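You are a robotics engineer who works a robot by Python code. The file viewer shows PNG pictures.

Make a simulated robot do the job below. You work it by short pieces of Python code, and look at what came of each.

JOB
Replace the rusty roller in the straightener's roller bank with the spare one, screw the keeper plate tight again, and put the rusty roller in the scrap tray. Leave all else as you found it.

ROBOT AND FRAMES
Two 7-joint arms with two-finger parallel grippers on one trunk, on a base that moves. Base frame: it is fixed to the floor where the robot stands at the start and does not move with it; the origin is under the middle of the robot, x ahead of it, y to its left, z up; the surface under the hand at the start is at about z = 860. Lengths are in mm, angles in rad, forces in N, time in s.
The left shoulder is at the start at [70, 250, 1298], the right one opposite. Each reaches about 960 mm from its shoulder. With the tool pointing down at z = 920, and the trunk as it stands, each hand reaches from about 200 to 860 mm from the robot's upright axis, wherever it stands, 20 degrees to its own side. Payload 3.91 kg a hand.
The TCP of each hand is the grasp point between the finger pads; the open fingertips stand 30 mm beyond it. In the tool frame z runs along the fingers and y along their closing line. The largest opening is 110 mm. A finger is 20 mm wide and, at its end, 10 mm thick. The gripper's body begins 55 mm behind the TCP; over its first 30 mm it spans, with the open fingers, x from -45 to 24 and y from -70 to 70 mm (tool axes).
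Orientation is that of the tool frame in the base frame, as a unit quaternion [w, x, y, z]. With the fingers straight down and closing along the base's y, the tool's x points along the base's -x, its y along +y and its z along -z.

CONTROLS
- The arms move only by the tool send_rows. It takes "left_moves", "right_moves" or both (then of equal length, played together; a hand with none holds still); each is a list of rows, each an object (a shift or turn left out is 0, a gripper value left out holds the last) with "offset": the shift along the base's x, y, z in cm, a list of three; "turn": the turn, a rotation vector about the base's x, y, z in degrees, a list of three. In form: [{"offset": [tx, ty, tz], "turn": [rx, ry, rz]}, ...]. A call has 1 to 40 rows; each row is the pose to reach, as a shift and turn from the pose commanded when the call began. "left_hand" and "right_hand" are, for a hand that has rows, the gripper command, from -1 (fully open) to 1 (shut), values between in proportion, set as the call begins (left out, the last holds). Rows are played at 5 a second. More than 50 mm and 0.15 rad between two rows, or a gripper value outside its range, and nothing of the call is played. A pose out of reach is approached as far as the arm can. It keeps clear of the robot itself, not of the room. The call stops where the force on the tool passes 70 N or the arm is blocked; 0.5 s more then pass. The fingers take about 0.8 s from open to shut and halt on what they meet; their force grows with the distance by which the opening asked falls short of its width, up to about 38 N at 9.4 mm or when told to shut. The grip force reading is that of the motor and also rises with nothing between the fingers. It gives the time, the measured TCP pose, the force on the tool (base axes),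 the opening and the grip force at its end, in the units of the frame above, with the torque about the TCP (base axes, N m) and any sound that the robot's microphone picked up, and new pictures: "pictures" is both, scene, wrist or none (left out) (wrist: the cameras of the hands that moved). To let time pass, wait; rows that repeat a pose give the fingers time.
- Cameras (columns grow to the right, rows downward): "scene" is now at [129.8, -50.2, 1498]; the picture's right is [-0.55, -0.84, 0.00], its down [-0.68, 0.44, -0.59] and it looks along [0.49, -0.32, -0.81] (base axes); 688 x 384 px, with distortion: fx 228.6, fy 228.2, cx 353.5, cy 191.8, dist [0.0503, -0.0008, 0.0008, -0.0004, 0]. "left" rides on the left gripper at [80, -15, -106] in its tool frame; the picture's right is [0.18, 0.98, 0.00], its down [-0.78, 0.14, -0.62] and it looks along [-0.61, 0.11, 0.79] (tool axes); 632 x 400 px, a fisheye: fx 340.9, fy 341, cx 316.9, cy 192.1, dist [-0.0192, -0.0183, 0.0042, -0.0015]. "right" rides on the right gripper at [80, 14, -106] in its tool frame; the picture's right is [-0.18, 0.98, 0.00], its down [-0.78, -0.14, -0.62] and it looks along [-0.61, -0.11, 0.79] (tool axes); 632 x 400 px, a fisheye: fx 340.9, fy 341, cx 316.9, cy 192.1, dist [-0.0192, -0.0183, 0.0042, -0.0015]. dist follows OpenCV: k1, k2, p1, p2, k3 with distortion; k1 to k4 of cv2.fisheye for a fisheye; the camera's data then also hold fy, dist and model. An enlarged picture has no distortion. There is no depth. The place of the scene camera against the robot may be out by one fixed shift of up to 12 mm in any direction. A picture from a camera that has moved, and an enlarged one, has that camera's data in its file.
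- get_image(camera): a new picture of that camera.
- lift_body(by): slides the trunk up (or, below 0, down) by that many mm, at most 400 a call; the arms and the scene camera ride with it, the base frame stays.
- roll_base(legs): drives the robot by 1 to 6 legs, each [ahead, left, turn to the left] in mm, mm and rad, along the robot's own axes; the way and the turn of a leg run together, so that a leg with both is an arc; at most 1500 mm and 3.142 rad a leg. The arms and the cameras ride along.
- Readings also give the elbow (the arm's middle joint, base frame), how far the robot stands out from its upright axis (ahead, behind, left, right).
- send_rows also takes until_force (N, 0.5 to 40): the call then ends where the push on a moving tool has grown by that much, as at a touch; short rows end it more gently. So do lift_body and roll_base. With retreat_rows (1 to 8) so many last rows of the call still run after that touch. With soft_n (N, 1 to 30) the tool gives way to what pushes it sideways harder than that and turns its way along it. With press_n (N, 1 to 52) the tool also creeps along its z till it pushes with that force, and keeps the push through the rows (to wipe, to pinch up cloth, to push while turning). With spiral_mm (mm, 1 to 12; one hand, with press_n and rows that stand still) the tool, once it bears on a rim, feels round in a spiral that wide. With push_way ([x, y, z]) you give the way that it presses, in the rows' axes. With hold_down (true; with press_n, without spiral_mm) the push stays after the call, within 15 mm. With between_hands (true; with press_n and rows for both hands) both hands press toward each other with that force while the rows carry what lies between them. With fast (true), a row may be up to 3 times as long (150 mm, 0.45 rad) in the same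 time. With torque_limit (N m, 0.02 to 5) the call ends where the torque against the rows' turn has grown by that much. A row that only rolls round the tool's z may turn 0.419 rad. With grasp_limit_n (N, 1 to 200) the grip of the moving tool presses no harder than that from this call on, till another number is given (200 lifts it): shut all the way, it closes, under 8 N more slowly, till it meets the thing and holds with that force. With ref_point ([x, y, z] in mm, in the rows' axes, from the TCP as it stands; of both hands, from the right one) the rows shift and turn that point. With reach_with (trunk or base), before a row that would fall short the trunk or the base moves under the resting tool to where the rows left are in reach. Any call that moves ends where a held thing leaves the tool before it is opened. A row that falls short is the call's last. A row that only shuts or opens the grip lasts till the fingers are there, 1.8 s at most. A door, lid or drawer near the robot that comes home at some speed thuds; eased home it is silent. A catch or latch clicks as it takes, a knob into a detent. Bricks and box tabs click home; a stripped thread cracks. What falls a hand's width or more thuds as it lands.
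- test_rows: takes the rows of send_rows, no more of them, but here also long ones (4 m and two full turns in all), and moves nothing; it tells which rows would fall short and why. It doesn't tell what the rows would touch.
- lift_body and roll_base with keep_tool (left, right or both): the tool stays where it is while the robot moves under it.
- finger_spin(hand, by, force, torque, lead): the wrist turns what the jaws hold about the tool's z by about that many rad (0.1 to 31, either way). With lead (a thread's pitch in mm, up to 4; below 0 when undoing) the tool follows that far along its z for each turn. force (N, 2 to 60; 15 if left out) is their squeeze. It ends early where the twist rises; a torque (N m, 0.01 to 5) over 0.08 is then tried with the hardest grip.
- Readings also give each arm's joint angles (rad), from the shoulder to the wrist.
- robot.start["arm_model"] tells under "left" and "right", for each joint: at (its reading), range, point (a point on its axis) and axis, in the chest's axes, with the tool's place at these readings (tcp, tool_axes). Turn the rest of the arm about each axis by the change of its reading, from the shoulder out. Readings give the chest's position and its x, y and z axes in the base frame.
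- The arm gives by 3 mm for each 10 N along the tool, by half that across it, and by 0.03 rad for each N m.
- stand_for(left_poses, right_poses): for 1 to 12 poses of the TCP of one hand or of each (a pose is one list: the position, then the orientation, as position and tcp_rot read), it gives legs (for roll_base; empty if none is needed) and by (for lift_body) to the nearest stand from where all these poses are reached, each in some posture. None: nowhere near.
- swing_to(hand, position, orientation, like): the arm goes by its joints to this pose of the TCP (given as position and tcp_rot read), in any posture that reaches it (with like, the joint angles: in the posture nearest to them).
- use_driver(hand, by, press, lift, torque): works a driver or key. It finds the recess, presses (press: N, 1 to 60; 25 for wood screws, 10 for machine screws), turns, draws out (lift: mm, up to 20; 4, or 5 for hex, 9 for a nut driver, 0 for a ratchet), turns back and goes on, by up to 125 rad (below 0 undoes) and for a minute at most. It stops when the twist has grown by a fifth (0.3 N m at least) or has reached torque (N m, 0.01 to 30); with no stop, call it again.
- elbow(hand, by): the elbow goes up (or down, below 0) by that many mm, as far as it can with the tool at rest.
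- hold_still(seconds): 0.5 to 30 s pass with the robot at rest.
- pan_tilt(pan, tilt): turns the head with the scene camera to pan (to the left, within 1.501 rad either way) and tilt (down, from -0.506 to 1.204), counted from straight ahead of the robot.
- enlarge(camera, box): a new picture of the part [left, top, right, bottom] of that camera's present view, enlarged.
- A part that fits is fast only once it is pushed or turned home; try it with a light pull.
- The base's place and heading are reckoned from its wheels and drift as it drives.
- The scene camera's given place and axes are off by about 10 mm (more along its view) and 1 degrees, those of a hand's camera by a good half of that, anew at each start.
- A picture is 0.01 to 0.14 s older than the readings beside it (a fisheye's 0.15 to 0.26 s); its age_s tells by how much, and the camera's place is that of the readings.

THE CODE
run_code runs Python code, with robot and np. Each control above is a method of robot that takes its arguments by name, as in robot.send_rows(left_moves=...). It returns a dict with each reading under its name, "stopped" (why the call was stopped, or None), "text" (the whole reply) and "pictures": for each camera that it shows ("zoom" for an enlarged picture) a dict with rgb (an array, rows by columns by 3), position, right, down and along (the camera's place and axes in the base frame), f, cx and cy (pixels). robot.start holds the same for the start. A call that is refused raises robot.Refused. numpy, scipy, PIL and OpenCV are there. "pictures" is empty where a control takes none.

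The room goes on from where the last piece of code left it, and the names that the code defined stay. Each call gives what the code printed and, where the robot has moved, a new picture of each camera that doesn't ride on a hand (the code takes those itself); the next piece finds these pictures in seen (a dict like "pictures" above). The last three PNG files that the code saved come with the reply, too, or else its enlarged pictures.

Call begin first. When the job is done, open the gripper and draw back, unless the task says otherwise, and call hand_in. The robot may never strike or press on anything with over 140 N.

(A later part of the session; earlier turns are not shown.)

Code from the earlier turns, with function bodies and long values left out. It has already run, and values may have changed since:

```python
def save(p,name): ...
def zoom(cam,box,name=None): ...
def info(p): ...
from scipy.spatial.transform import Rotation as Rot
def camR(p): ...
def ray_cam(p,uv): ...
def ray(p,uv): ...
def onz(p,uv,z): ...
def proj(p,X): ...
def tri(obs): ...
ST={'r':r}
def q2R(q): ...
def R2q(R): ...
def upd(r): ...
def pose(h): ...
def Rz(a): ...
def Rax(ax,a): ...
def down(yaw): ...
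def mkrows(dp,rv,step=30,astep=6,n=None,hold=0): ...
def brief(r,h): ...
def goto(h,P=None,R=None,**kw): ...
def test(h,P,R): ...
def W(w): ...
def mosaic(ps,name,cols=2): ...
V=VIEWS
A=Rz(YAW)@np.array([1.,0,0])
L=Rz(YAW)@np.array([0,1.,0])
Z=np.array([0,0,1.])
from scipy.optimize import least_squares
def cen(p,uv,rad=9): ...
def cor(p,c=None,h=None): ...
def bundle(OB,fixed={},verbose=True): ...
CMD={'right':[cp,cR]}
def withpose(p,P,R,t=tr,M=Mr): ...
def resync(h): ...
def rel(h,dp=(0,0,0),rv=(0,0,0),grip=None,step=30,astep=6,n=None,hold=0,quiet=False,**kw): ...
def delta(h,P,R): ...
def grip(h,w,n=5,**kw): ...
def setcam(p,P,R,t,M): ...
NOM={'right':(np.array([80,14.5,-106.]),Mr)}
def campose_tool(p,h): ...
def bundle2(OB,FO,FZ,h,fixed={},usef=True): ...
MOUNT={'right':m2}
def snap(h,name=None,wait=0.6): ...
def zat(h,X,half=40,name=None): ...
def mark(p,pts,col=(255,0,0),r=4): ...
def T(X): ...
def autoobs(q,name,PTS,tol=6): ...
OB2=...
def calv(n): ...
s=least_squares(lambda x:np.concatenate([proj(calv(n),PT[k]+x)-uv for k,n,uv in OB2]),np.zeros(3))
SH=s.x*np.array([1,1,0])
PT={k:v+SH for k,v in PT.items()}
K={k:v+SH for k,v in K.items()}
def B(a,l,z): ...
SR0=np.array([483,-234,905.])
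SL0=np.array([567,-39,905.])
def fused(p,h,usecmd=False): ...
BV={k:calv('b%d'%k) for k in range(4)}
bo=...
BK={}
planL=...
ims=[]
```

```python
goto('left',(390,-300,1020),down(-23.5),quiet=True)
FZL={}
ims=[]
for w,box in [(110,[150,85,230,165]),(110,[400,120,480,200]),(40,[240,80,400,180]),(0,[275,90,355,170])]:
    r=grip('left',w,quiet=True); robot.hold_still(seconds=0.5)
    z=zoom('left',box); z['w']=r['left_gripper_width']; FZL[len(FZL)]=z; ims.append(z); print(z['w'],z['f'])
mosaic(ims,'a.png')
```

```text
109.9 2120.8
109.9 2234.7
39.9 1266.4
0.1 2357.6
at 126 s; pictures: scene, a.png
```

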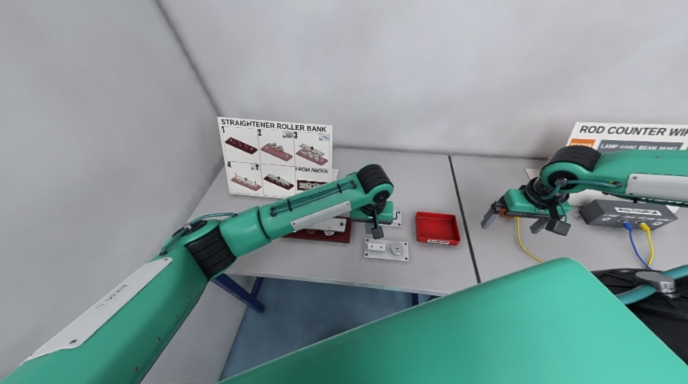

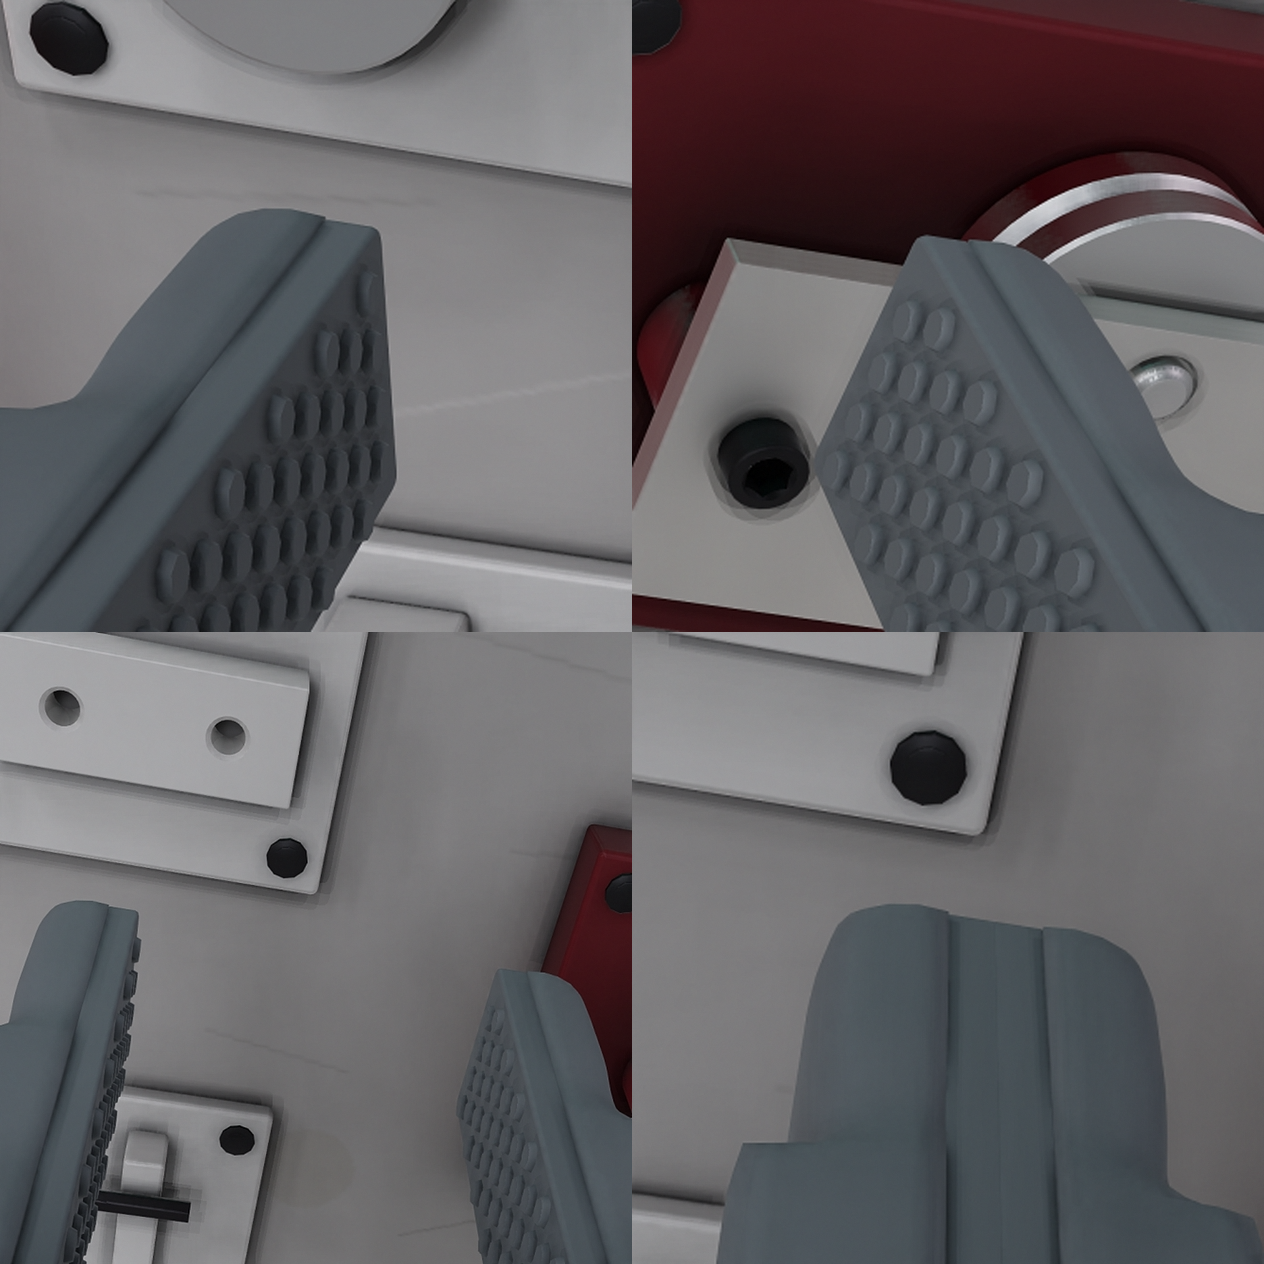

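```python
FOL=[(0,(381,228),1,-1),(0,(397,476),-1,-1),(1,(920-632,234),1,1),(1,(814-632,464),-1,1),
    (2,(138,911-632),1,-1),(2,(498,968-632),1,1),(2,(456,1113-632),-1,1),(3,(996-632,922-632),1,0)]
ln=['l%d'%k for k in range(6)]
Ml=Rot.from_matrix([V[n]['tcp'][1].T@camR(V[n]) for n in ln]).mean().as_matrix()
tl=np.mean([V[n]['tcp'][1].T@(V[n]['position']-V[n]['tcp'][0]) for n in ln],0); print(tl,Ml)
NOM['left']=(np.array([80,-14.5,-106.]),Ml)
OBL=[]
for n in ln:
    OBL+=autoobs(V[n],n,PT,tol=9)
bad={('s2','l4'),('k3','l4'),('k1','l4'),('k2','l4'),('k3','l5'),('k3','l1'),('k1','l3')}
OBL=[o for o in OBL if (o[0],o[1]) not in bad]
print(len(OBL))
ml,Pl=bundle2(OBL,FOL,FZL,'left')
for k in Pl: print(k,Pl[k]-PT[k])
ml2,_=bundle2(OBL,FOL,FZL,'left',fixed=PT)
```

```text
[  79.46  -13.84 -105.75] [[ 0.18 -0.78 -0.61]
 [ 0.98  0.14  0.11]
 [-0.   -0.61  0.79]]
45
t [  75.68  -13.87 -101.36] [0.64 0.44 0.81] rot [-0.48 -0.15  0.15] [0.17 0.15 0.11] a 9.619070191916661 e 0.7777817150138032 rms 1.7050732978280456
h1 [ 378.22 -343.99  876.47]
h2 [ 390.94 -314.62  876.75]
k1 [ 446.63 -445.11  865.78]
k2 [ 491.86 -340.89  865.59]
k3 [ 541.29 -362.33  865.4 ]
s1 [ 319.85 -412.    865.66]
s2 [ 369.11 -433.42  865.46]
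s3 [ 422.25 -310.7   865.66]
s4 [ 372.87 -289.34  865.74]
  finger res [-0.6  -1.77]
  finger res [-0.83  2.74]
  finger res [0.23 2.13]
  finger res [-0.98 -1.27]
  finger res [ 2.87 -0.18]
  finger res [-0.7   0.15]
  finger res [ 0.17 -9.98]
  finger res [0.4  0.09]
h1 [-0.7   0.49  0.39]
h2 [-0.74  0.57  0.82]
k1 [-0.5   0.76 -0.22]
k2 [-1.19  0.84  0.59]
k3 [-1.47  1.11  0.71]
s1 [-0.52  0.4   0.25]
s2 [-0.62  0.58  0.11]
s3 [-0.99  0.61  0.76]
s4 [-0.92  0.42  0.68]
t [  75.95  -13.54 -100.85] [0.27 0.29 0.31] rot [-0.65 -0.29  0.2 ] [0.09 0.09 0.06] a 9.611388840089518 e 0.6578839381642282 rms 1.8167711460882336
  finger res [-1.05 -0.69]
  finger res [-0.39  3.59]
  finger res [0.87 0.81]
  finger res [-0.31 -2.41]
  finger res [3.15 0.06]
  finger res [-1.47 -0.34]
  finger res [ -0.35 -10.41]
  finger res [-0.18 -0.17]
at 126 s; pictures: none, as the robot has not moved
```

```python
MOUNT['left']=ml
keep=[]
for k,n,uv in OBL:
    e=proj(calv(n),Pl[k])-uv
    if np.linalg.norm(e)<3: keep.append((k,n,uv))
    else: print('drop',k,n,e)
FOL=[f for i,f in enumerate(FOL) if i!=6]
ml,Pl=bundle2(keep,FOL,FZL,'left'); MOUNT['left']=ml
goto('left',(400,-150,1060),down(-23.5),grip=-1,quiet=True)
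goto('left',(400,50,1100),down(-23.5),quiet=True); print(T(ST['r']['left_elbow']))
goto('right',B(540,-250,1060),down(-60),quiet=True)
print(ST['r']['right_elbow'],ST['r']['right_joint angles'])
r=upd(robot.elbow(hand='right',by=-100)); brief(r,'right'); print(r['right_elbow'],r['right_joint angles'])
```

```text
drop s2 l5 [3.04 3.34]
t [  75.64  -13.88 -101.34] [0.69 0.44 0.95] rot [-0.49 -0.15  0.17] [0.17 0.15 0.11] a 9.563315317449481 e 0.7641964718572645 rms 0.44547196920346555
h1 [ 378.29 -344.03  876.58]
h2 [ 391.   -314.66  876.85]
k1 [ 446.67 -445.22  865.8 ]
k2 [ 491.85 -340.94  865.78]
k3 [ 541.21 -362.34  865.63]
s1 [ 319.87 -412.11  865.55]
s2 [ 369.27 -433.2   865.92]
s3 [ 422.3  -310.75  865.8 ]
s4 [ 372.96 -289.37  865.82]
  finger res [-0.54 -1.56]
  finger res [-0.79  1.59]
  finger res [0.04 1.81]
  finger res [-0.55 -2.79]
  finger res [ 2.94 -0.14]
  finger res [-0.84  0.04]
  finger res [0.34 0.02]
left t 127.7 pos [ 397.6 -148.3 1063.7] q [0.002, 0.204, 0.979, 0.001] F [0.6, 0.7, 0.6] M [0.02, 0.03, 0.07] w 110.2 g 0.1 stop None
   > left joints allow a turn about the tool's z of: [4.189, -2.094]
   read-cmd [-2.4  1.7  3.7] [ 0.07 -0.25 -0.04]
   (resynced)
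left t 129.5 pos [ 402.5   53.6 1095.9] q [-0.003, 0.204, 0.979, -0.004] F [-0.3, 0.9, -0.5] M [-0.03, 0.01, -0.02] w 110.2 g 0.2 stop None
   > left joints allow a turn about the tool's z of: [3.84, -2.269]
   read-cmd [ 2.5  3.6 -4.1] [-0.38  0.43 -0.04]
   (resynced)
[  92.82  476.43 1245.  ]
[153.8, -729.2, 1276.3] [0.829, 1.152, -1.11, 2.14, -1.939, 1.529, -1.169]
right t 132.9 pos [ 396.  -445.8 1062.1] q [0.001, 0.503, 0.864, 0.0] F [0.9, -0.1, 0.2] M [0.01, 0.01, -0.03] w 109.5 g 0.1 stop None
[129.6, -690.7, 1179.7] [0.41, 0.965, -0.562, 2.138, -2.084, 1.798, -1.29]
at 133 s; pictures: scene
```

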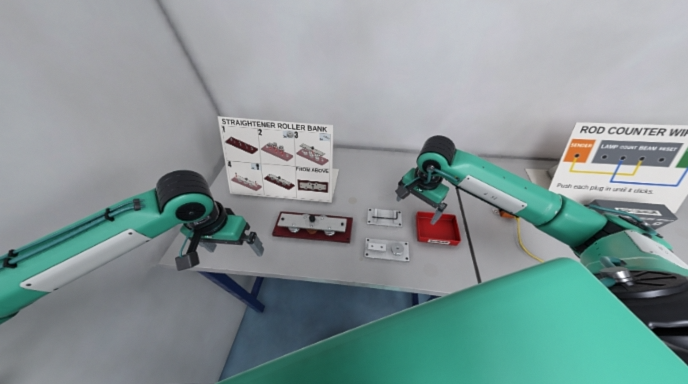

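```python
def fine(h,P,R,tol=0.8,it=2,**kw):
    goto(h,P,R,quiet=True,**kw)
    for i in range(it+1):
        q=snap(h,wait=0.6); p,Rm=q['fused']
        e=np.array(P)-p; er=np.degrees(Rot.from_matrix(R@Rm.T).as_rotvec())
        CMD[h]=[p.copy(),Rm.copy()]
        if (np.linalg.norm(e)<tol and np.linalg.norm(er)<0.4) or i==it: break
        rel(h,e*0.85,er*0.7,quiet=True,n=2)
    print(h,'at',T(p),'err',T(e),er)
    return q
def toolframe(p,h):
    return setcam(p,np.zeros(3),np.eye(3),*MOUNT[h])
print(T(K['tip']),T(K['five']))
KEYG=B(T(K['tip'])[0],T(K['tip'])[1]-33,905)
q=fine('right',KEYG+[0,0,25],down(-113.5),grip=W(30))
z=zat('right',KEYG-[0,0,10],70)
P,R=q['fused']
save({'rgb':mark(z,[K['tip'],K['five'],K['short'],KEYG-[0,0,22],P+R@[0,0,30]])},'a.png')
```

```text
[ 600.66 -125.97  883.  ] [ 600.76 -172.81  885.34]
right at [ 601.69 -158.07  930.45] err [-1.03 -0.9  -0.45] [-0.12  0.16  0.  ]
at 139 s; pictures: scene, a.png
```

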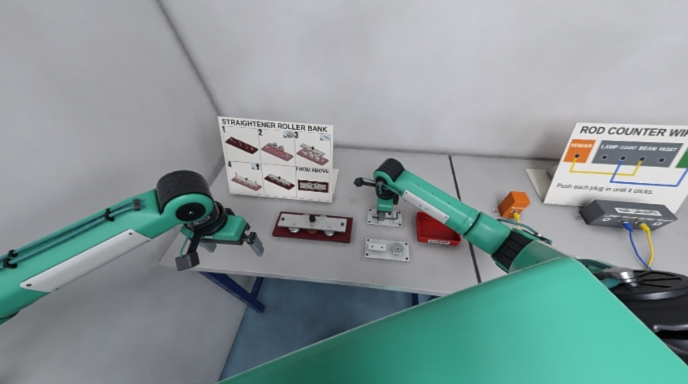

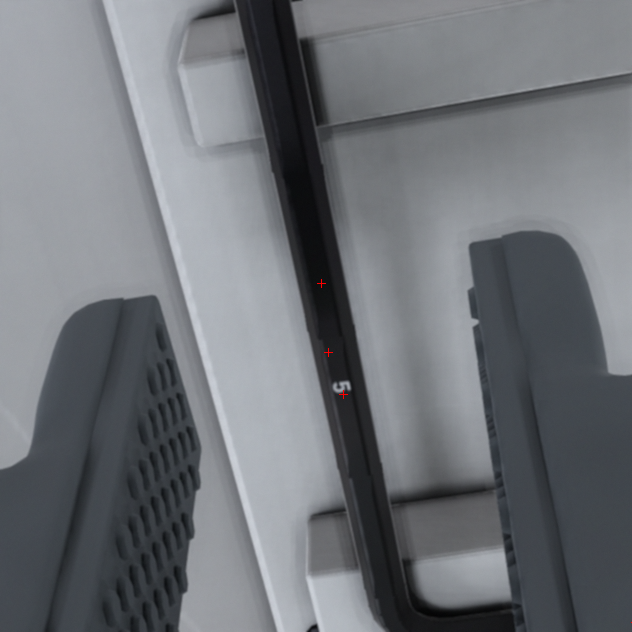

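```python
r=rel('right',(0,0,-25),step=5,until_force=8)
q=snap('right'); KEYPICK=q['fused']; print(T(KEYPICK[0]))
z0=zat('right',KEYG-[0,0,22],90)
r=grip('right',0,n=7,grasp_limit_n=20)
q=snap('right'); z=zat('right',KEYG-[0,0,22],90)
mosaic([z0,z],'a.png')
```

```text
right t 140.5 pos [ 487.7 -384.7  905.5] q [0.0, 0.836, 0.548, 0.002] F [0.0, 0.5, -0.3] M [0.0, 0.02, 0.02] w 30.4 g 0.1 stop None
   > right joints allow a turn about the tool's z of: [3.84, -2.618]
   read-cmd [-1.06  0.18  0.05] [ 0.01 -0.03 -0.01]
[ 601.07 -158.53  905.65]
right t 143.8 pos [ 487.6 -384.3  905.9] q [-0.002, 0.836, 0.548, -0.001] F [1.1, -0.4, 0.1] M [-0.02, 0.03, 0.02] w 4.8 g 20.0 stop None
   > right joints allow a turn about the tool's z of: [3.84, -2.618]
   read-cmd [-1.16  0.58  0.45] [ 0.01  0.38 -0.01]
at 144 s; pictures: scene, a.png
```

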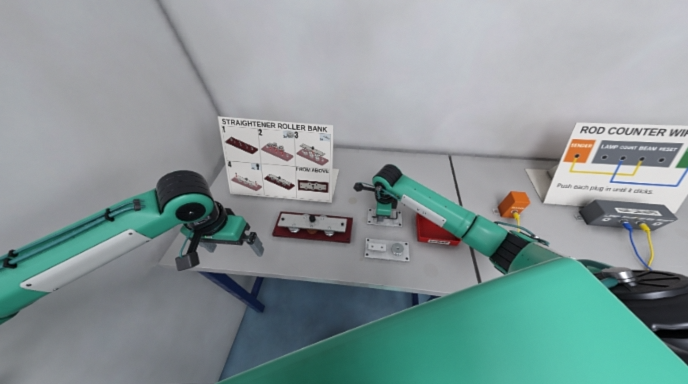

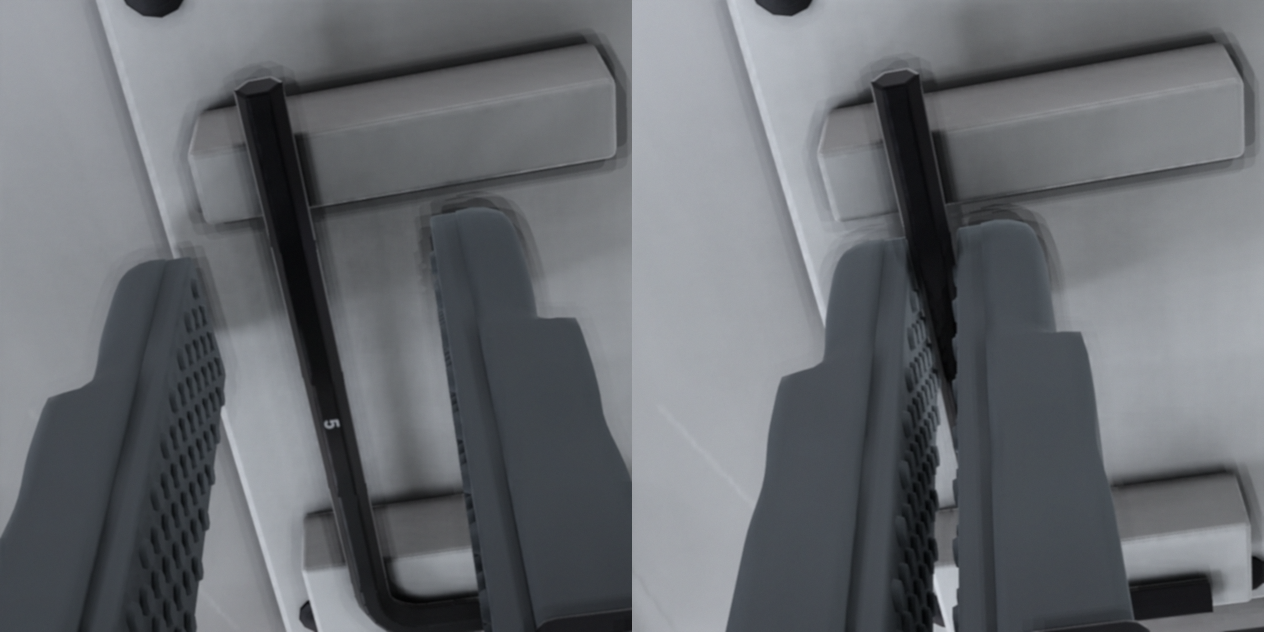

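```python
r=rel('right',(0,0,20),step=5)
r=rel('right',(0,0,130),step=25,quiet=True)
q=snap('right'); P,R=q['fused']
z=zat('right',P+R@[0,0,22],110,'a.png')
def horiz(phi,tilt=0):
    d=Rz(phi)@np.array([1.,0,0]); x=-Z; y=np.cross(d,x); return np.array([x,y,d]).T
for phi in (0,20,40,60):
    R1=horiz(phi); G=B(440,-60,1060); P1=G-22*R1[:,2]
    print(phi,test('right',P1,R1))
```

```text
right t 145.5 pos [ 488.6 -384.7  927. ] q [-0.001, 0.836, 0.548, -0.001] F [0.4, 0.4, 0.1] M [-0.01, 0.01, 0.02] w 4.8 g 20.5 stop None
   > right joints allow a turn about the tool's z of: [3.84, -2.618]
   read-cmd [-0.16  0.18  1.55] [-0.08  0.32 -0.01]
0 right hand would fall short: row 6, 7, 8 (row 6: joint 3, 6 at its end (1 is at the shoulder); short by 6.0 mm and 0.07 rad; another posture of the arm reaches the last pose; with reach_with the robot looks for a place from which the rows are in reach)
20 right hand would fall short: row 5, 6, 7, 8 (row 5: joint 3, 5 at its end (1 is at the shoulder); short by 3.0 mm and 0.052 rad; another posture of the arm reaches the last pose; with reach_with the robot looks for a place from which the rows are in reach)
40 right hand would fall short: row 4, 5, 6, 7, 8 (row 4: joint 3, 5 at its end (1 is at the shoulder); short by 7.0 mm and 0.122 rad; another posture of the arm reaches the last pose; with reach_with the robot looks for a place from which the rows are in reach)
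60 right hand would fall short: row 4, 5, 6, 7, 8 (row 4: joint 5 at its end (1 is at the shoulder); short by 25.0 mm and 0.419 rad; another posture of the arm reaches the last pose; with reach_with the robot looks for a place from which the rows are in reach)
at 148 s; pictures: scene, a.png
```

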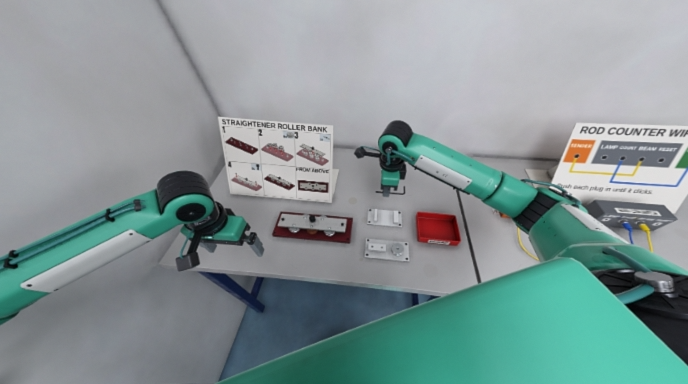

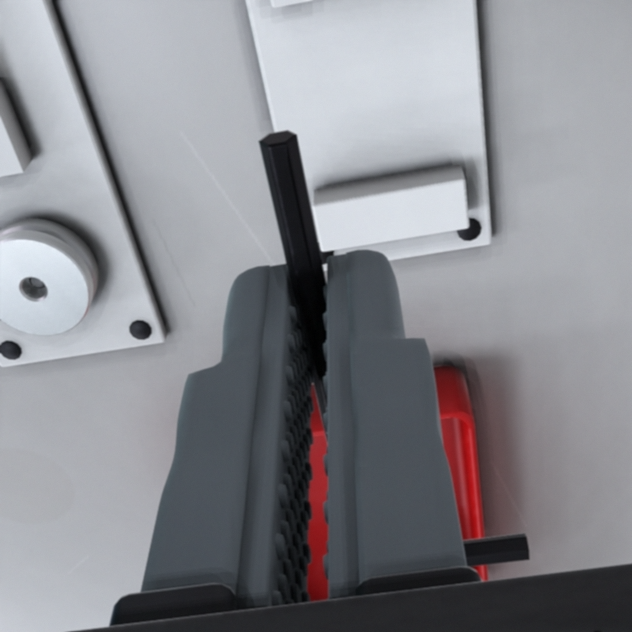

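```python
AM=robot.start['arm_model']
def chest():
    r=ST['r']; return np.array(r['chest position'],float),np.array(r['chest axes'],float).T
def fk(h,q,ch=None):
    m=AM[h]; Rm=np.eye(3); t=np.zeros(3); pts=[]
    for i in range(7):
        ax=np.array(m['axis'][i]); ax=ax/np.linalg.norm(ax); p=np.array(m['point'][i])
        pts.append(Rm@p+t)
        Ri=Rot.from_rotvec(ax*(q[i]-m['at'][i])).as_matrix()
        t=t+Rm@(p-Ri@p); Rm=Rm@Ri
    c,Rc=ch or chest()
    return c+Rc@(Rm@np.array(m['tcp'])+t),Rc@Rm@np.array(m['tool_axes']).T,np.array(pts)@Rc.T+c
for h in('left','right'):
    p,R,pts=fk(h,ST['r'][h+'_joint angles']); print(p-pose(h)[0],np.degrees(Rot.from_matrix(R@pose(h)[1].T).as_rotvec()),pts[3],ST['r'][h+'_elbow'],ST['r'][h+'_joint angles'])
def ik(h,P,R,q0,w=0.02):
    rg=np.array(AM[h]['range']); q0=np.clip(q0,rg[:,0]+1e-3,rg[:,1]-1e-3); ch=chest()
    def f(q):
        p,Rm,_=fk(h,q,ch); return np.r_[(p-P)/100,Rot.from_matrix(Rm@R.T).as_rotvec()*2,w*(q-q0)]
    s=least_squares(f,q0,bounds=(rg[:,0],rg[:,1])); 
    return s.x,np.linalg.norm(s.fun[:6]),np.min(np.r_[s.x-rg[:,0],rg[:,1]-s.x])
qr=np.array(ST['r']['right_joint angles']); ql=np.array(ST['r']['left_joint angles'])
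G=B(440,-60,1060)
print('option 2')
for psi in (100,120,140):
    Rr=down(psi-360); xr=Rr[:,0]
    Pl_=G-52*xr; Rl=np.array([Rr[:,1],np.cross(xr,Rr[:,1]),xr]).T
    q1=qr.copy(); q1[6]+=np.radians(-113.5-(psi-360))
    print(psi,'R',ik('right',G+22*Z,Rr,q1))
    a=ik('left',Pl_,Rl,ql); print('    L',a,T(fk('left',a[0])[2][3]), test('left',Pl_-60*xr,Rl))
print('option 1')
for phi in (0,30,60):
    R1=horiz(phi); P1=G-22*R1[:,2]
    for j5 in(-2.5,-1,1):
        q1=qr.copy(); q1[4]=j5; q1[5]=0.5; q1[6]=-2.5-(j5+2)
        a=ik('right',P1,R1,q1); print(phi,a,fk('right',a[0])[2][3])
```

```text
[-3.04  1.86  2.58] [ 0.07 -0.24 -0.02] [ 275.98  400.69 1247.25] [274.0, 398.7, 1246.0] [1.042, 0.785, -1.257, 2.145, 1.225, -1.702, 0.866]
[-1.98  0.59  2.24] [-0.13 -0.17 -0.05] [ 222.49 -637.01 1176.05] [219.8, -637.6, 1176.7] [0.712, 0.771, -0.813, 1.874, -2.107, 1.798, -0.349]
option 2
100 R (array([ 0.7 ,  0.51, -0.95,  2.14, -2.19,  2.01,  2.65]), np.float64(0.00016252347661041138), np.float64(1.0891093618070613e-05))
    L (array([ 0.09,  0.35, -0.68,  1.91,  1.67, -0.66,  0.29]), np.float64(0.0005837608216235951), np.float64(0.6004248903021518)) [ -41.87  259.55 1013.6 ] every row is in reach
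120 R (array([ 0.7 ,  0.51, -0.95,  2.14, -2.19,  2.01,  2.3 ]), np.float64(0.00016254384228045748), np.float64(2.232248919042945e-08))
    L (array([-0.03,  0.36, -0.79,  2.04,  1.  , -0.25,  0.81]), np.float64(0.00046910235534622087), np.float64(0.47212946734005445)) [ -85.54  243.29 1011.41] every row is in reach
140 R (array([ 0.7 ,  0.51, -0.95,  2.14, -2.19,  2.01,  1.95]), np.float64(0.0001625593302062329), np.float64(1.5935912545117503e-07))
    L (array([-0.41, -0.04, -0.59,  2.07,  0.64, -0.26,  0.69]), np.float64(0.0006366839584624422), np.float64(0.36589276549073485)) [-158.37   46.23 1018.74] every row is in reach
option 1
0 (array([-0.52,  0.25, -0.25,  2.24, -2.86,  0.13, -3.  ]), np.float64(1.0666928654854408), np.float64(4.440892098500626e-16)) [-157.01 -462.26 1043.81]
0 (array([-0.52,  0.25, -0.25,  2.24, -2.86,  0.13, -3.  ]), np.float64(1.0666928646733813), np.float64(4.440892098500626e-16)) [-157.01 -462.26 1043.81]
0 (array([-0.25,  0.42, -0.82,  2.19,  1.77,  0.92, -1.74]), np.float64(0.00029353378457382123), np.float64(0.3243831406223836)) [ -61.09 -520.45 1029.63]
30 (array([-0.37,  0.56, -0.4 ,  2.22, -2.86,  0.07, -3.  ]), np.float64(0.3127789603130624), np.float64(4.440892098500626e-16)) [ -90.29 -576.13 1066.65]
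30 (array([-0.37,  0.56, -0.4 ,  2.22, -2.86,  0.07, -3.  ]), np.float64(0.31277896031640545), np.float64(4.440892098500626e-16)) [ -90.29 -576.13 1066.65]
30 (array([-0.14,  0.79, -0.82,  2.22,  1.84,  0.48, -1.44]), np.float64(0.0005611228783495626), np.float64(0.28996715184478994)) [  -8.7  -642.65 1100.77]
60 (array([ 0.11,  0.99, -0.9 ,  2.09, -2.86, -0.26, -2.76]), np.float64(0.0003584573489171514), np.float64(1.5693890631496288e-10)) [  56.25 -695.75 1163.72]
60 (array([ 0.22,  1.03, -1.04,  2.09, -2.6 , -0.29, -3.  ]), np.float64(0.0005282233342908262), np.float64(4.440892098500626e-16)) [  75.04 -703.38 1179.25]
60 (array([ 0.74,  1.09, -1.68,  2.09,  1.14,  0.51, -0.35]), np.float64(0.0015724928226831007), np.float64(0.4216736487411614)) [ 153.88 -714.17 1241.46]
at 148 s; pictures: scene
```

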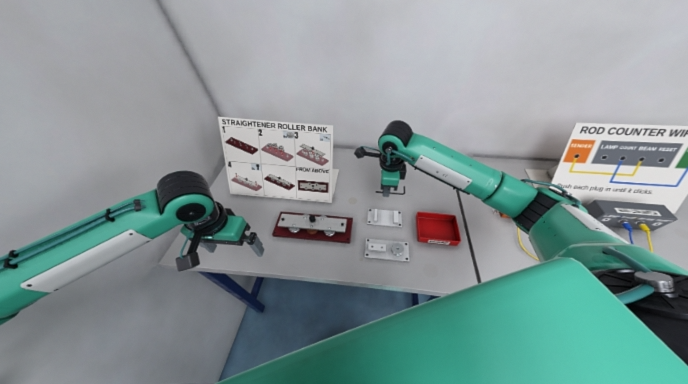

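```python
psi=110; tilt=30
Rr=down(psi-360); Rr=Rr@Rot.from_euler('y',-tilt,degrees=True).as_matrix()
print(Rr)
G=B(450,-50,1040); Pr=G-22.4*Rr[:,2]
Rl=np.array([Rr[:,1],Rr[:,2],Rr[:,0]]).T; print(np.linalg.det(Rl))
Plh=G-52*Rr[:,0]
print(test('right',Pr,Rr)); print(test('left',Plh-90*Rl[:,2],Rl))
q1=qr.copy();q1[6]=2.2
print(ik('right',Pr,Rr,q1),ik('left',Plh,Rl,ql))
```

```text
[[ 0.3  -0.94 -0.17]
 [-0.81 -0.34  0.47]
 [-0.5   0.   -0.87]]
0.9999999999999998
every row is in reach
every row is in reach
(array([ 0.53,  0.63, -0.73,  2.01, -1.84,  1.61,  2.21]), np.float64(7.688801433039425e-05), np.float64(0.39564643844114644)) (array([ 0.33,  0.41, -0.91,  2.12,  0.7 , -0.9 ,  1.41]), np.float64(0.00042114022544004946), np.float64(0.39745021402539216))
at 148 s; pictures: scene
```

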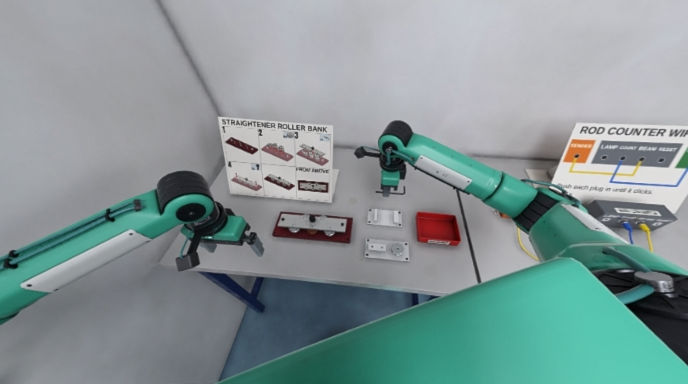

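```python
r=goto('right',Pr,Rr,astep=6,quiet=True); print(r['right_joint angles'],r['right_elbow'])
r=goto('left',Plh-90*Rl[:,2],Rl,grip=W(40),quiet=True); print(r['left_joint angles'],T(r['left_elbow']))
qR=fine('right',Pr,Rr,it=1); qL=fine('left',Plh-90*Rl[:,2],Rl,it=1)
PR,RR=qR['fused']
keyr=np.array([[33,0,22.4],[-57,0,22.4],[-57,33,22.4]])
kw_=PR+keyr@RR.T
z=zat('left',kw_[1],60)
mosaic([mark(qL,kw_),mark(z,kw_)],'a.png')
```

```text
[0.627, 0.709, -0.864, 2.028, -1.777, 1.499, 2.251] [209.7, -617.6, 1144.0]
[0.445, 0.693, -0.972, 2.337, 0.766, -0.846, 1.606] [   1.36  407.65 1109.3 ]
right at [ 458.06  -57.24 1059.9 ] err [-0.35 -0.88 -0.5 ] [-0.07 -0.04  0.27]
left at [ 365.47   37.86 1111.3 ] err [-0.12  1.34 -0.3 ] [-0.18  0.2  -0.14]
at 161 s; pictures: scene, a.png
```

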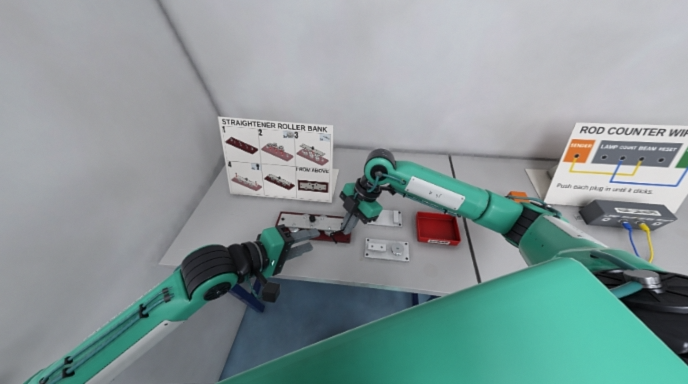

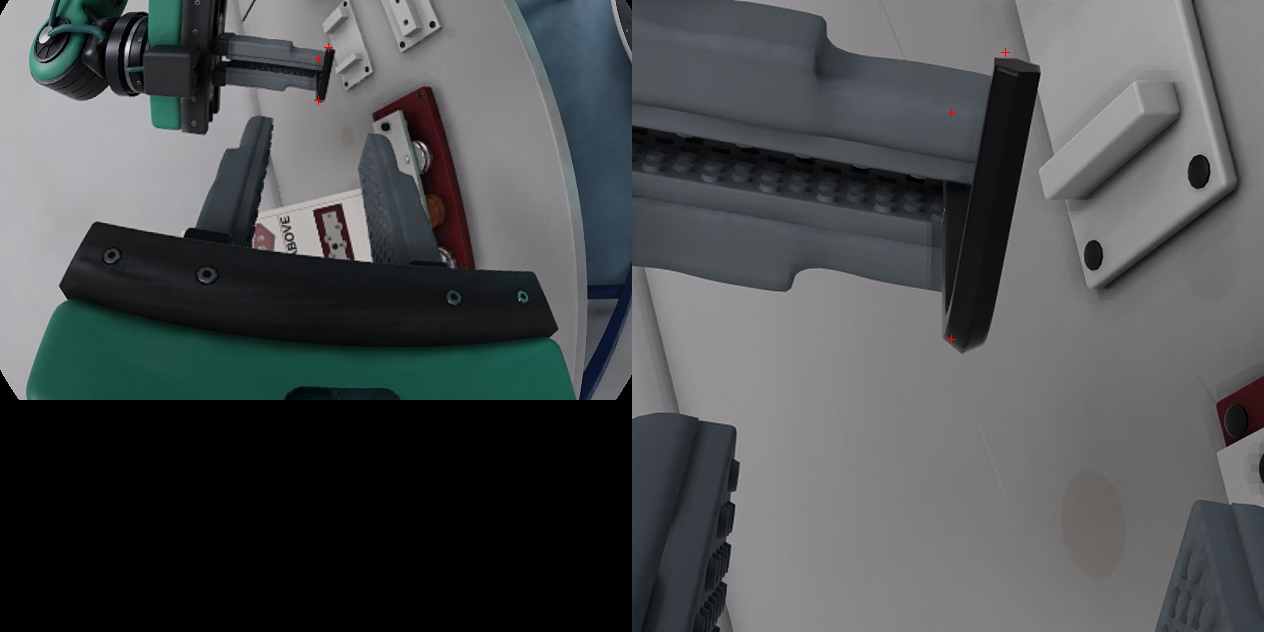

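```python
r=goto('left',Plh-40*Rl[:,2],Rl,step=10,until_force=5)
qL=snap('left'); qR=snap('right')
PR,RR=qR['fused']; kw_=PR+keyr@RR.T
PL,RL=qL['fused']; print('key in left frame',(kw_-PL)@RL)
z=zat('left',kw_[1],80); zr=zat('right',PR+RR@[-10,0,22],110)
mosaic([mark(z,kw_),mark(zr,kw_)],'a.png')
```

```text
left t 164.1 pos [ 366.  -148.9 1086.1] q [0.089, -0.15, 0.853, -0.491] F [-0.2, 0.4, 0.4] M [0.04, -0.01, -0.01] w 40.0 g 0.1 stop None
   > left joints allow a turn about the tool's z of: [6.283, -2.269]
   read-cmd [0.51 1.52 0.1 ] [ 0.19 -0.21  0.1 ]
key in left frame [[  1.31   0.15 124.9 ]
 [  0.52   0.19  34.91]
 [ 33.52   0.18  34.62]]
at 165 s; pictures: scene, a.png
```

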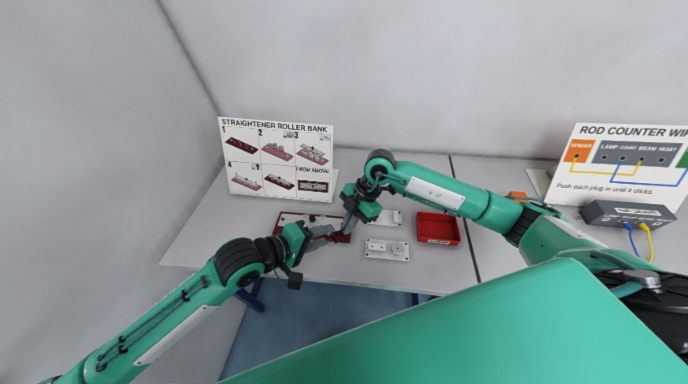

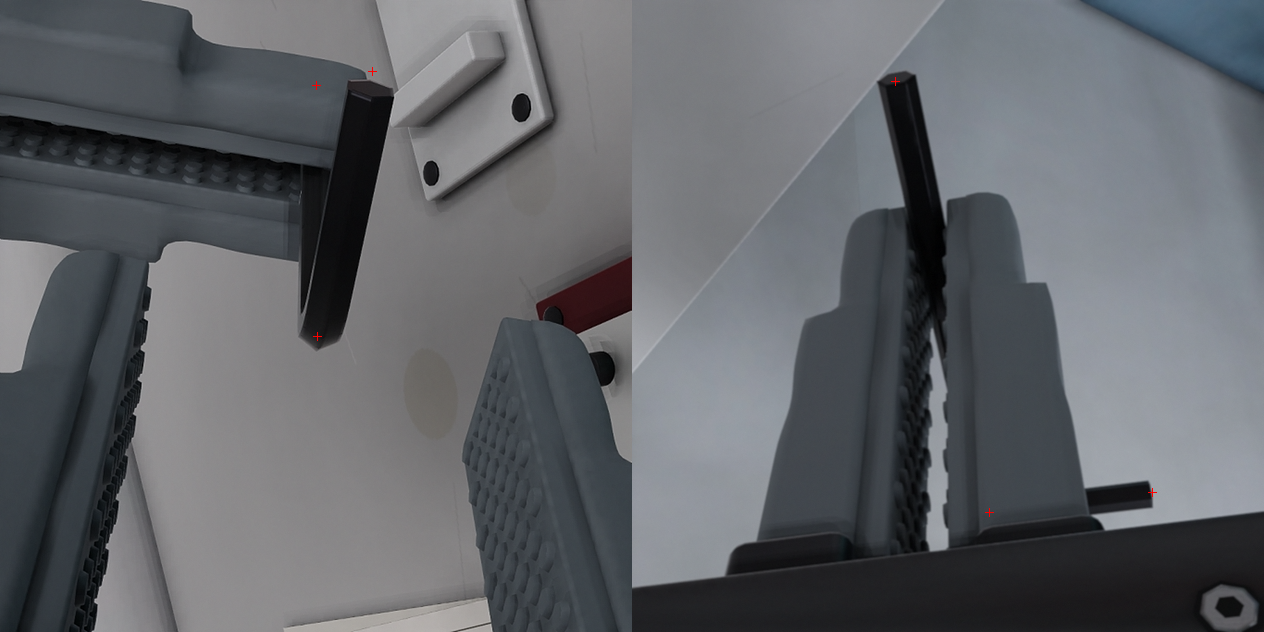

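```python
def onplane(p,uv,n,d):
    n=np.array(n,float); r_=ray(p,uv); o=np.array(p['position'])
    return (o+r_*((d-o@n)/(r_@n))[:,None]).squeeze()
zt=toolframe(z,'left')
print('short end',onplane(zt,[(370,90)],[0,0,1],34.6))
z2=zat('left',PR+RR@[-10,0,15],40); z2t=toolframe(z2,'left')
pts=[PR+RR@[-10,sy*3.1,zz] for sy in(1,-1) for zz in (0,10,20,30)]
save({'rgb':mark(z2,pts)},'a.png')
```

```text
short end [31.47  0.42 34.6 ]
at 165 s; pictures: a.png
```

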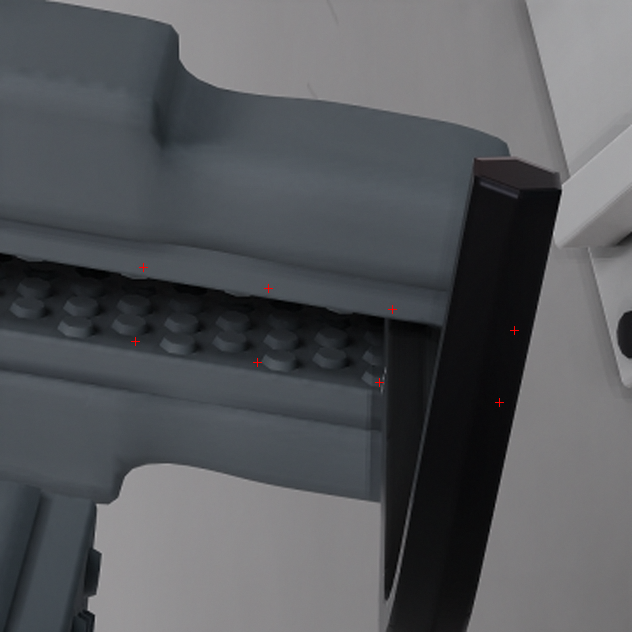

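```python
r=rel('left',40*RL[:,2]+0.3*RL[:,1]-0.3*RL[:,0],step=8,until_force=5)
qL=snap('left'); PL,RL=qL['fused']; qR=snap('right'); PR,RR=qR['fused']; kw_=PR+keyr@RR.T
print((kw_-PL)@RL)
z=zat('left',PL+RL@[15,0,15],100); zt=toolframe(z,'left')
mosaic([mark(zt,[[0,0,-5],[32.5,0,-5],[0,0,30],[0,0,85]])],'a.png',cols=1)
```

```text
left t 167.3 pos [ 378.  -183.  1066.5] q [0.085, -0.15, 0.852, -0.494] F [0.2, -0.7, -0.1] M [0.01, 0.02, -0.02] w 40.0 g 0.2 stop None
   > left joints allow a turn about the tool's z of: [6.283, -2.094]
   read-cmd [ 0.28 -0.36  0.81] [-0.23  0.12 -0.14]
[[ 0.71  1.5  85.33]
 [ 0.55  1.38 -4.67]
 [33.55  1.44 -4.73]]
at 169 s; pictures: scene, a.png
```

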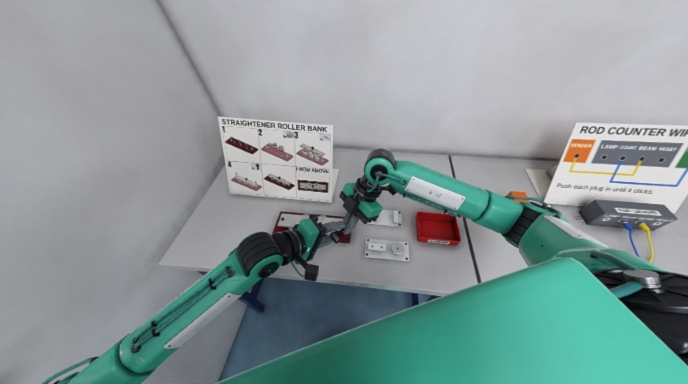

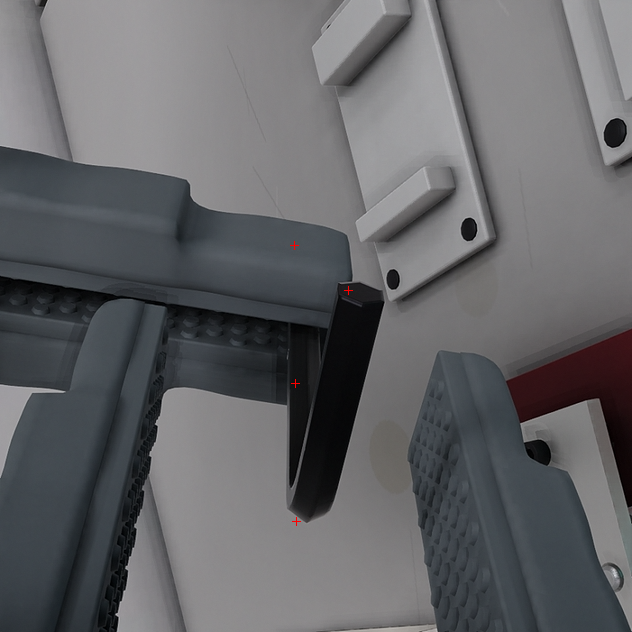

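```python
r=rel('left',1.3*RL[:,1],n=2,hold=2,quiet=True)
r=grip('left',0,n=7,grasp_limit_n=200); print(r['right_ft_force'],r['right_gripper_width'])
HAND={'right':pose('right'),'left':pose('left')}
qL=snap('left'); PL,RL=qL['fused']
z=zat('left',PL+RL@[15,0,15],100); zt=toolframe(z,'left')
mosaic([mark(zt,[[0,0,-5],[32.5,0,-5],[0,0,30],[0,0,85]])],'a.png',cols=1)
```

```text
left t 171.4 pos [ 377.6 -179.6 1065.9] q [0.086, -0.15, 0.853, -0.492] F [-0.6, 0.1, -0.3] M [0.07, 0.01, 0.04] w 4.1 g 38.2 stop None
   > left joints allow a turn about the tool's z of: [6.283, -2.269]
   read-cmd [0.1  2.43 1.33] [ 0.04  0.07 -0.08]
[-1.0, 0.7, 0.7] 4.8
at 172 s; pictures: scene, a.png
```

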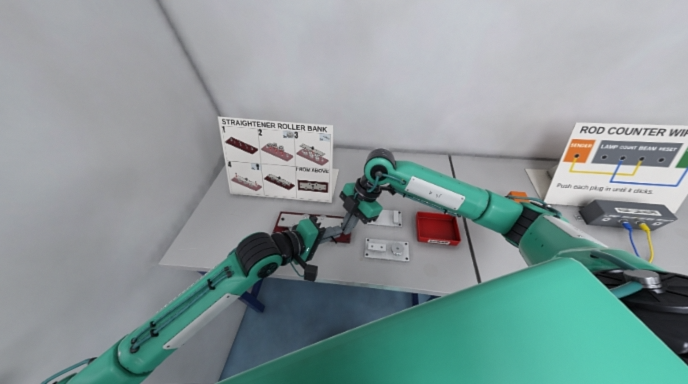

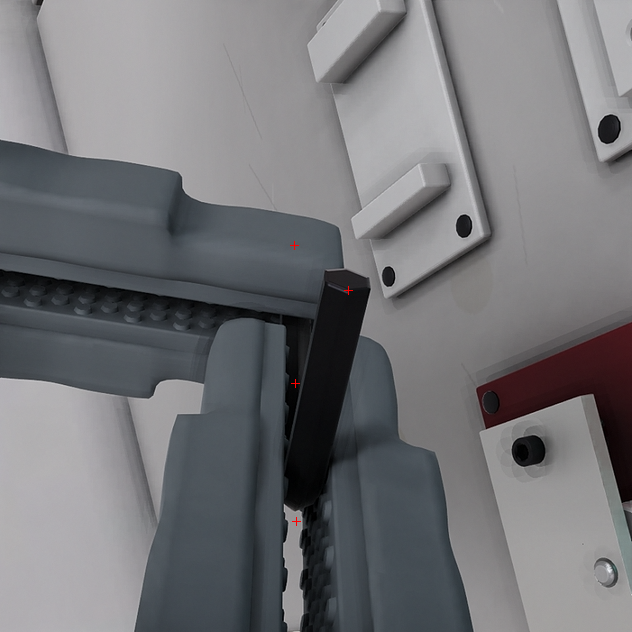

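```python
r=grip('right',40,n=5,quiet=True); print(r['left_gripper_width'],r['left_grasp_force'])
r=rel('right',-45*RR[:,2],step=10,quiet=True)
qL=snap('left'); PL,RL=qL['fused']; qR=snap('right'); PR,RR=qR['fused']
z=zat('left',PL+RL@[0,0,65],45); zt=toolframe(z,'left')
zr=zat('right',PL+RL@[0,0,65],70)
mosaic([mark(zt,[[0,0,50],[0,0,85],[33,0,-5]]),mark(zr,PL+np.array([[0,0,50],[0,0,85],[0,0,30]])@RL.T)],'a.png')
```

```text
4.1 38.0
at 176 s; pictures: scene, a.png
```

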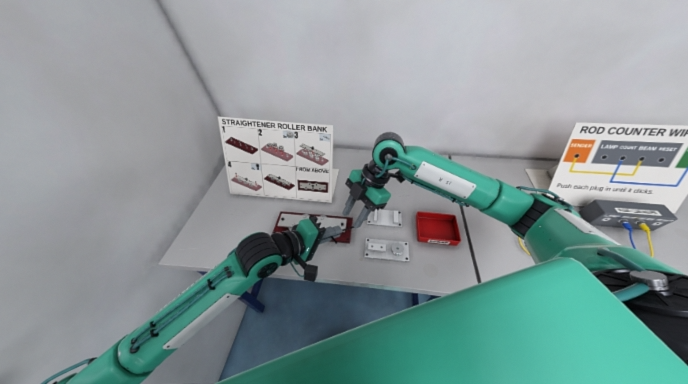

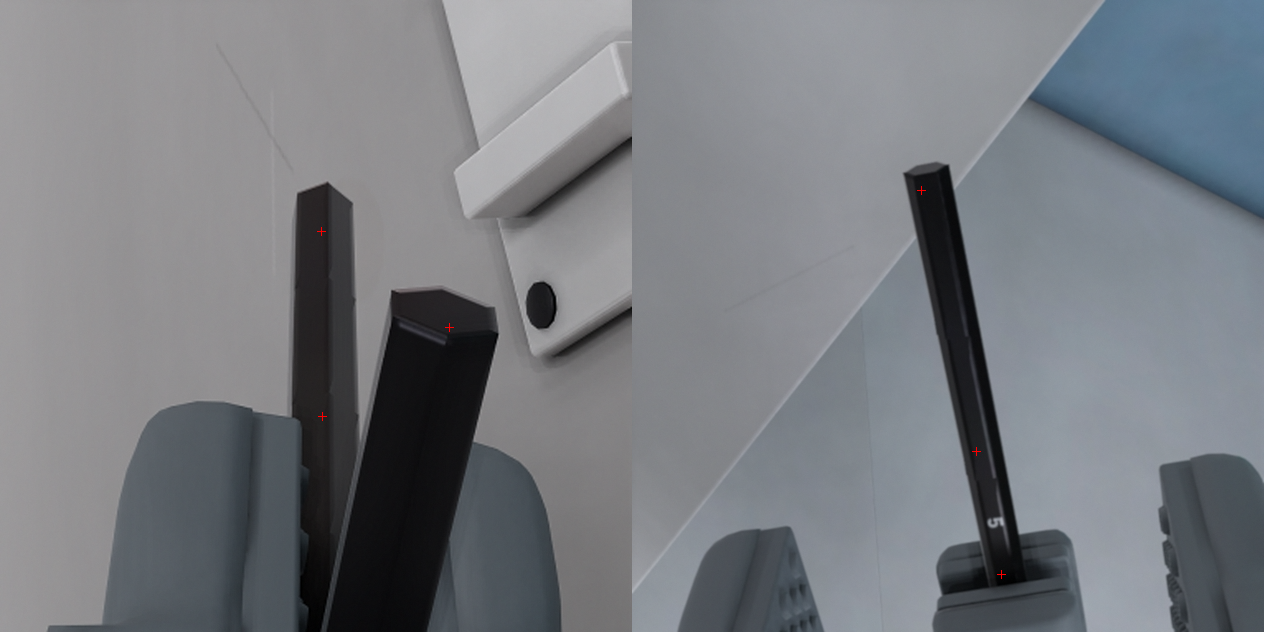

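```python
for zz in (85,86,87):
    c=onplane(zt,[(328,182),(297,193),(353,203)],[0,0,1],zz); print(zz,c[0]-[2.89,0,0],(c[1]+c[2])/2-[1.44,0,0])
zrl=dict(zr); zrl['position']=(zr['position']-PL)@RL
for k in('right','down','along'): zrl[k]=np.array(zr[k])@RL
print('right cam, on y=0:',onplane(zrl,[(927-632,171),(1003-632,578)],[0,1,0],0))
print('finger tip edge',onplane(zrl,[(941-632,607),(1074-632,587)],[0,1,0],-7))
print('short end',onplane(zt,[(444,317)],[0,0,1],-4.5))
```

```text
85 [ 1.56 -0.15 85.  ] [ 1.57 -0.15 85.  ]
86 [ 1.18 -0.07 86.  ] [ 1.18 -0.07 86.  ]
87 [ 0.8 -0.  87. ] [ 0.79 -0.   87.  ]
right cam, on y=0: [[ 1.17  0.   87.06]
 [ 0.09  0.   29.23]]
finger tip edge [[-8.87 -7.   30.25]
 [10.54 -7.   30.11]]
short end [33.24 -0.28 -4.5 ]
at 176 s; pictures: none, as the robot has not moved
```

```python
TIP=np.array([0.9,0,86.6])
r=rel('right',-40*RR[:,2]+60*RR[:,0],quiet=True)
r=goto('right',B(500,-300,1060),down(-150),quiet=True)
r=goto('right',B(500,-330,1060),down(-40),quiet=True); print(r['right_joint angles'],r['right_elbow'])
RK=down(-40)
def tipto(X,R): return np.array(X)-R@TIP
print(test('left',tipto(BK['SR']+[0,0,70],RK),RK))
r=goto('left',tipto(BK['SR']+[0,0,70],RK),RK,quiet=True); print(r['left_joint angles'],r['left_elbow'])
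q=fine('left',tipto(BK['SR']+[0,0,25]+20*A+15*L,RK),RK,it=0)
za=zat('left',BK['SR'],40)
q=fine('left',tipto(BK['SR']+[0,0,20]-50*A+10*L,RK),RK,it=0)
zb=zat('left',BK['SR'],40)
mosaic([mark(za,[BK['SR']]),mark(zb,[BK['SR']])],'a.png')
```

```text
[0.581, 1.408, -0.967, 2.274, -1.925, 1.377, -1.593] [72.1, -761.1, 1331.3]
every row is in reach
[1.213, 0.033, -1.475, 1.415, 1.203, -1.597, 0.661] [392.0, 123.8, 1250.3]
left at [ 564.13   -4.98 1016.88] err [ 1.32 -1.21 -1.39] [-0.15 -0.11 -0.19]
left at [ 498.17  -11.66 1010.35] err [-2.72  0.47  0.13] [-0.01 -0.21 -0.2 ]
at 192 s; pictures: scene, a.png
```

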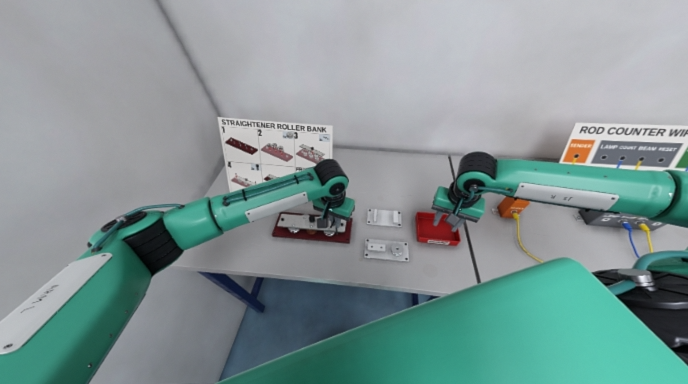

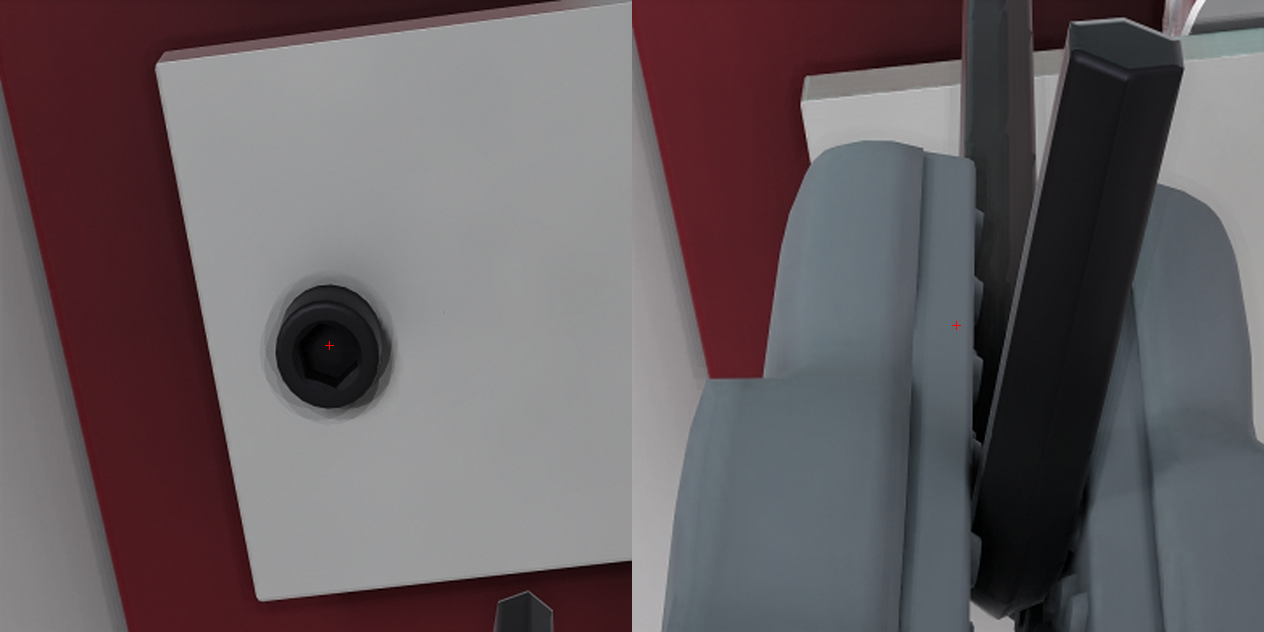

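```python
q=fine('left',tipto(BK['SR']+[0,0,20]-10*A-75*L,RK),RK,it=0)
zb=zat('left',BK['SR'],30)
q=fine('left',tipto(BK['SR']+[0,0,40]-10*A+65*L,RK),RK,it=0)
zc=zat('left',BK['SR'],30)
def gam(p,g=0.55):
    im=np.asarray(p['rgb'] if isinstance(p,dict) else p).astype(float); return (255*(im/255)**g).astype(np.uint8)
mosaic([gam(zb),gam(zc),gam(za)],'a.png')
```

```text
left at [ 533.25  -95.23 1009.97] err [ 2.2  -0.96  0.52] [-0.    0.15  0.25]
left at [ 535.77   44.05 1030.21] err [-0.32 -0.24  0.27] [0.03 0.04 0.3 ]
at 196 s; pictures: scene, a.png
```

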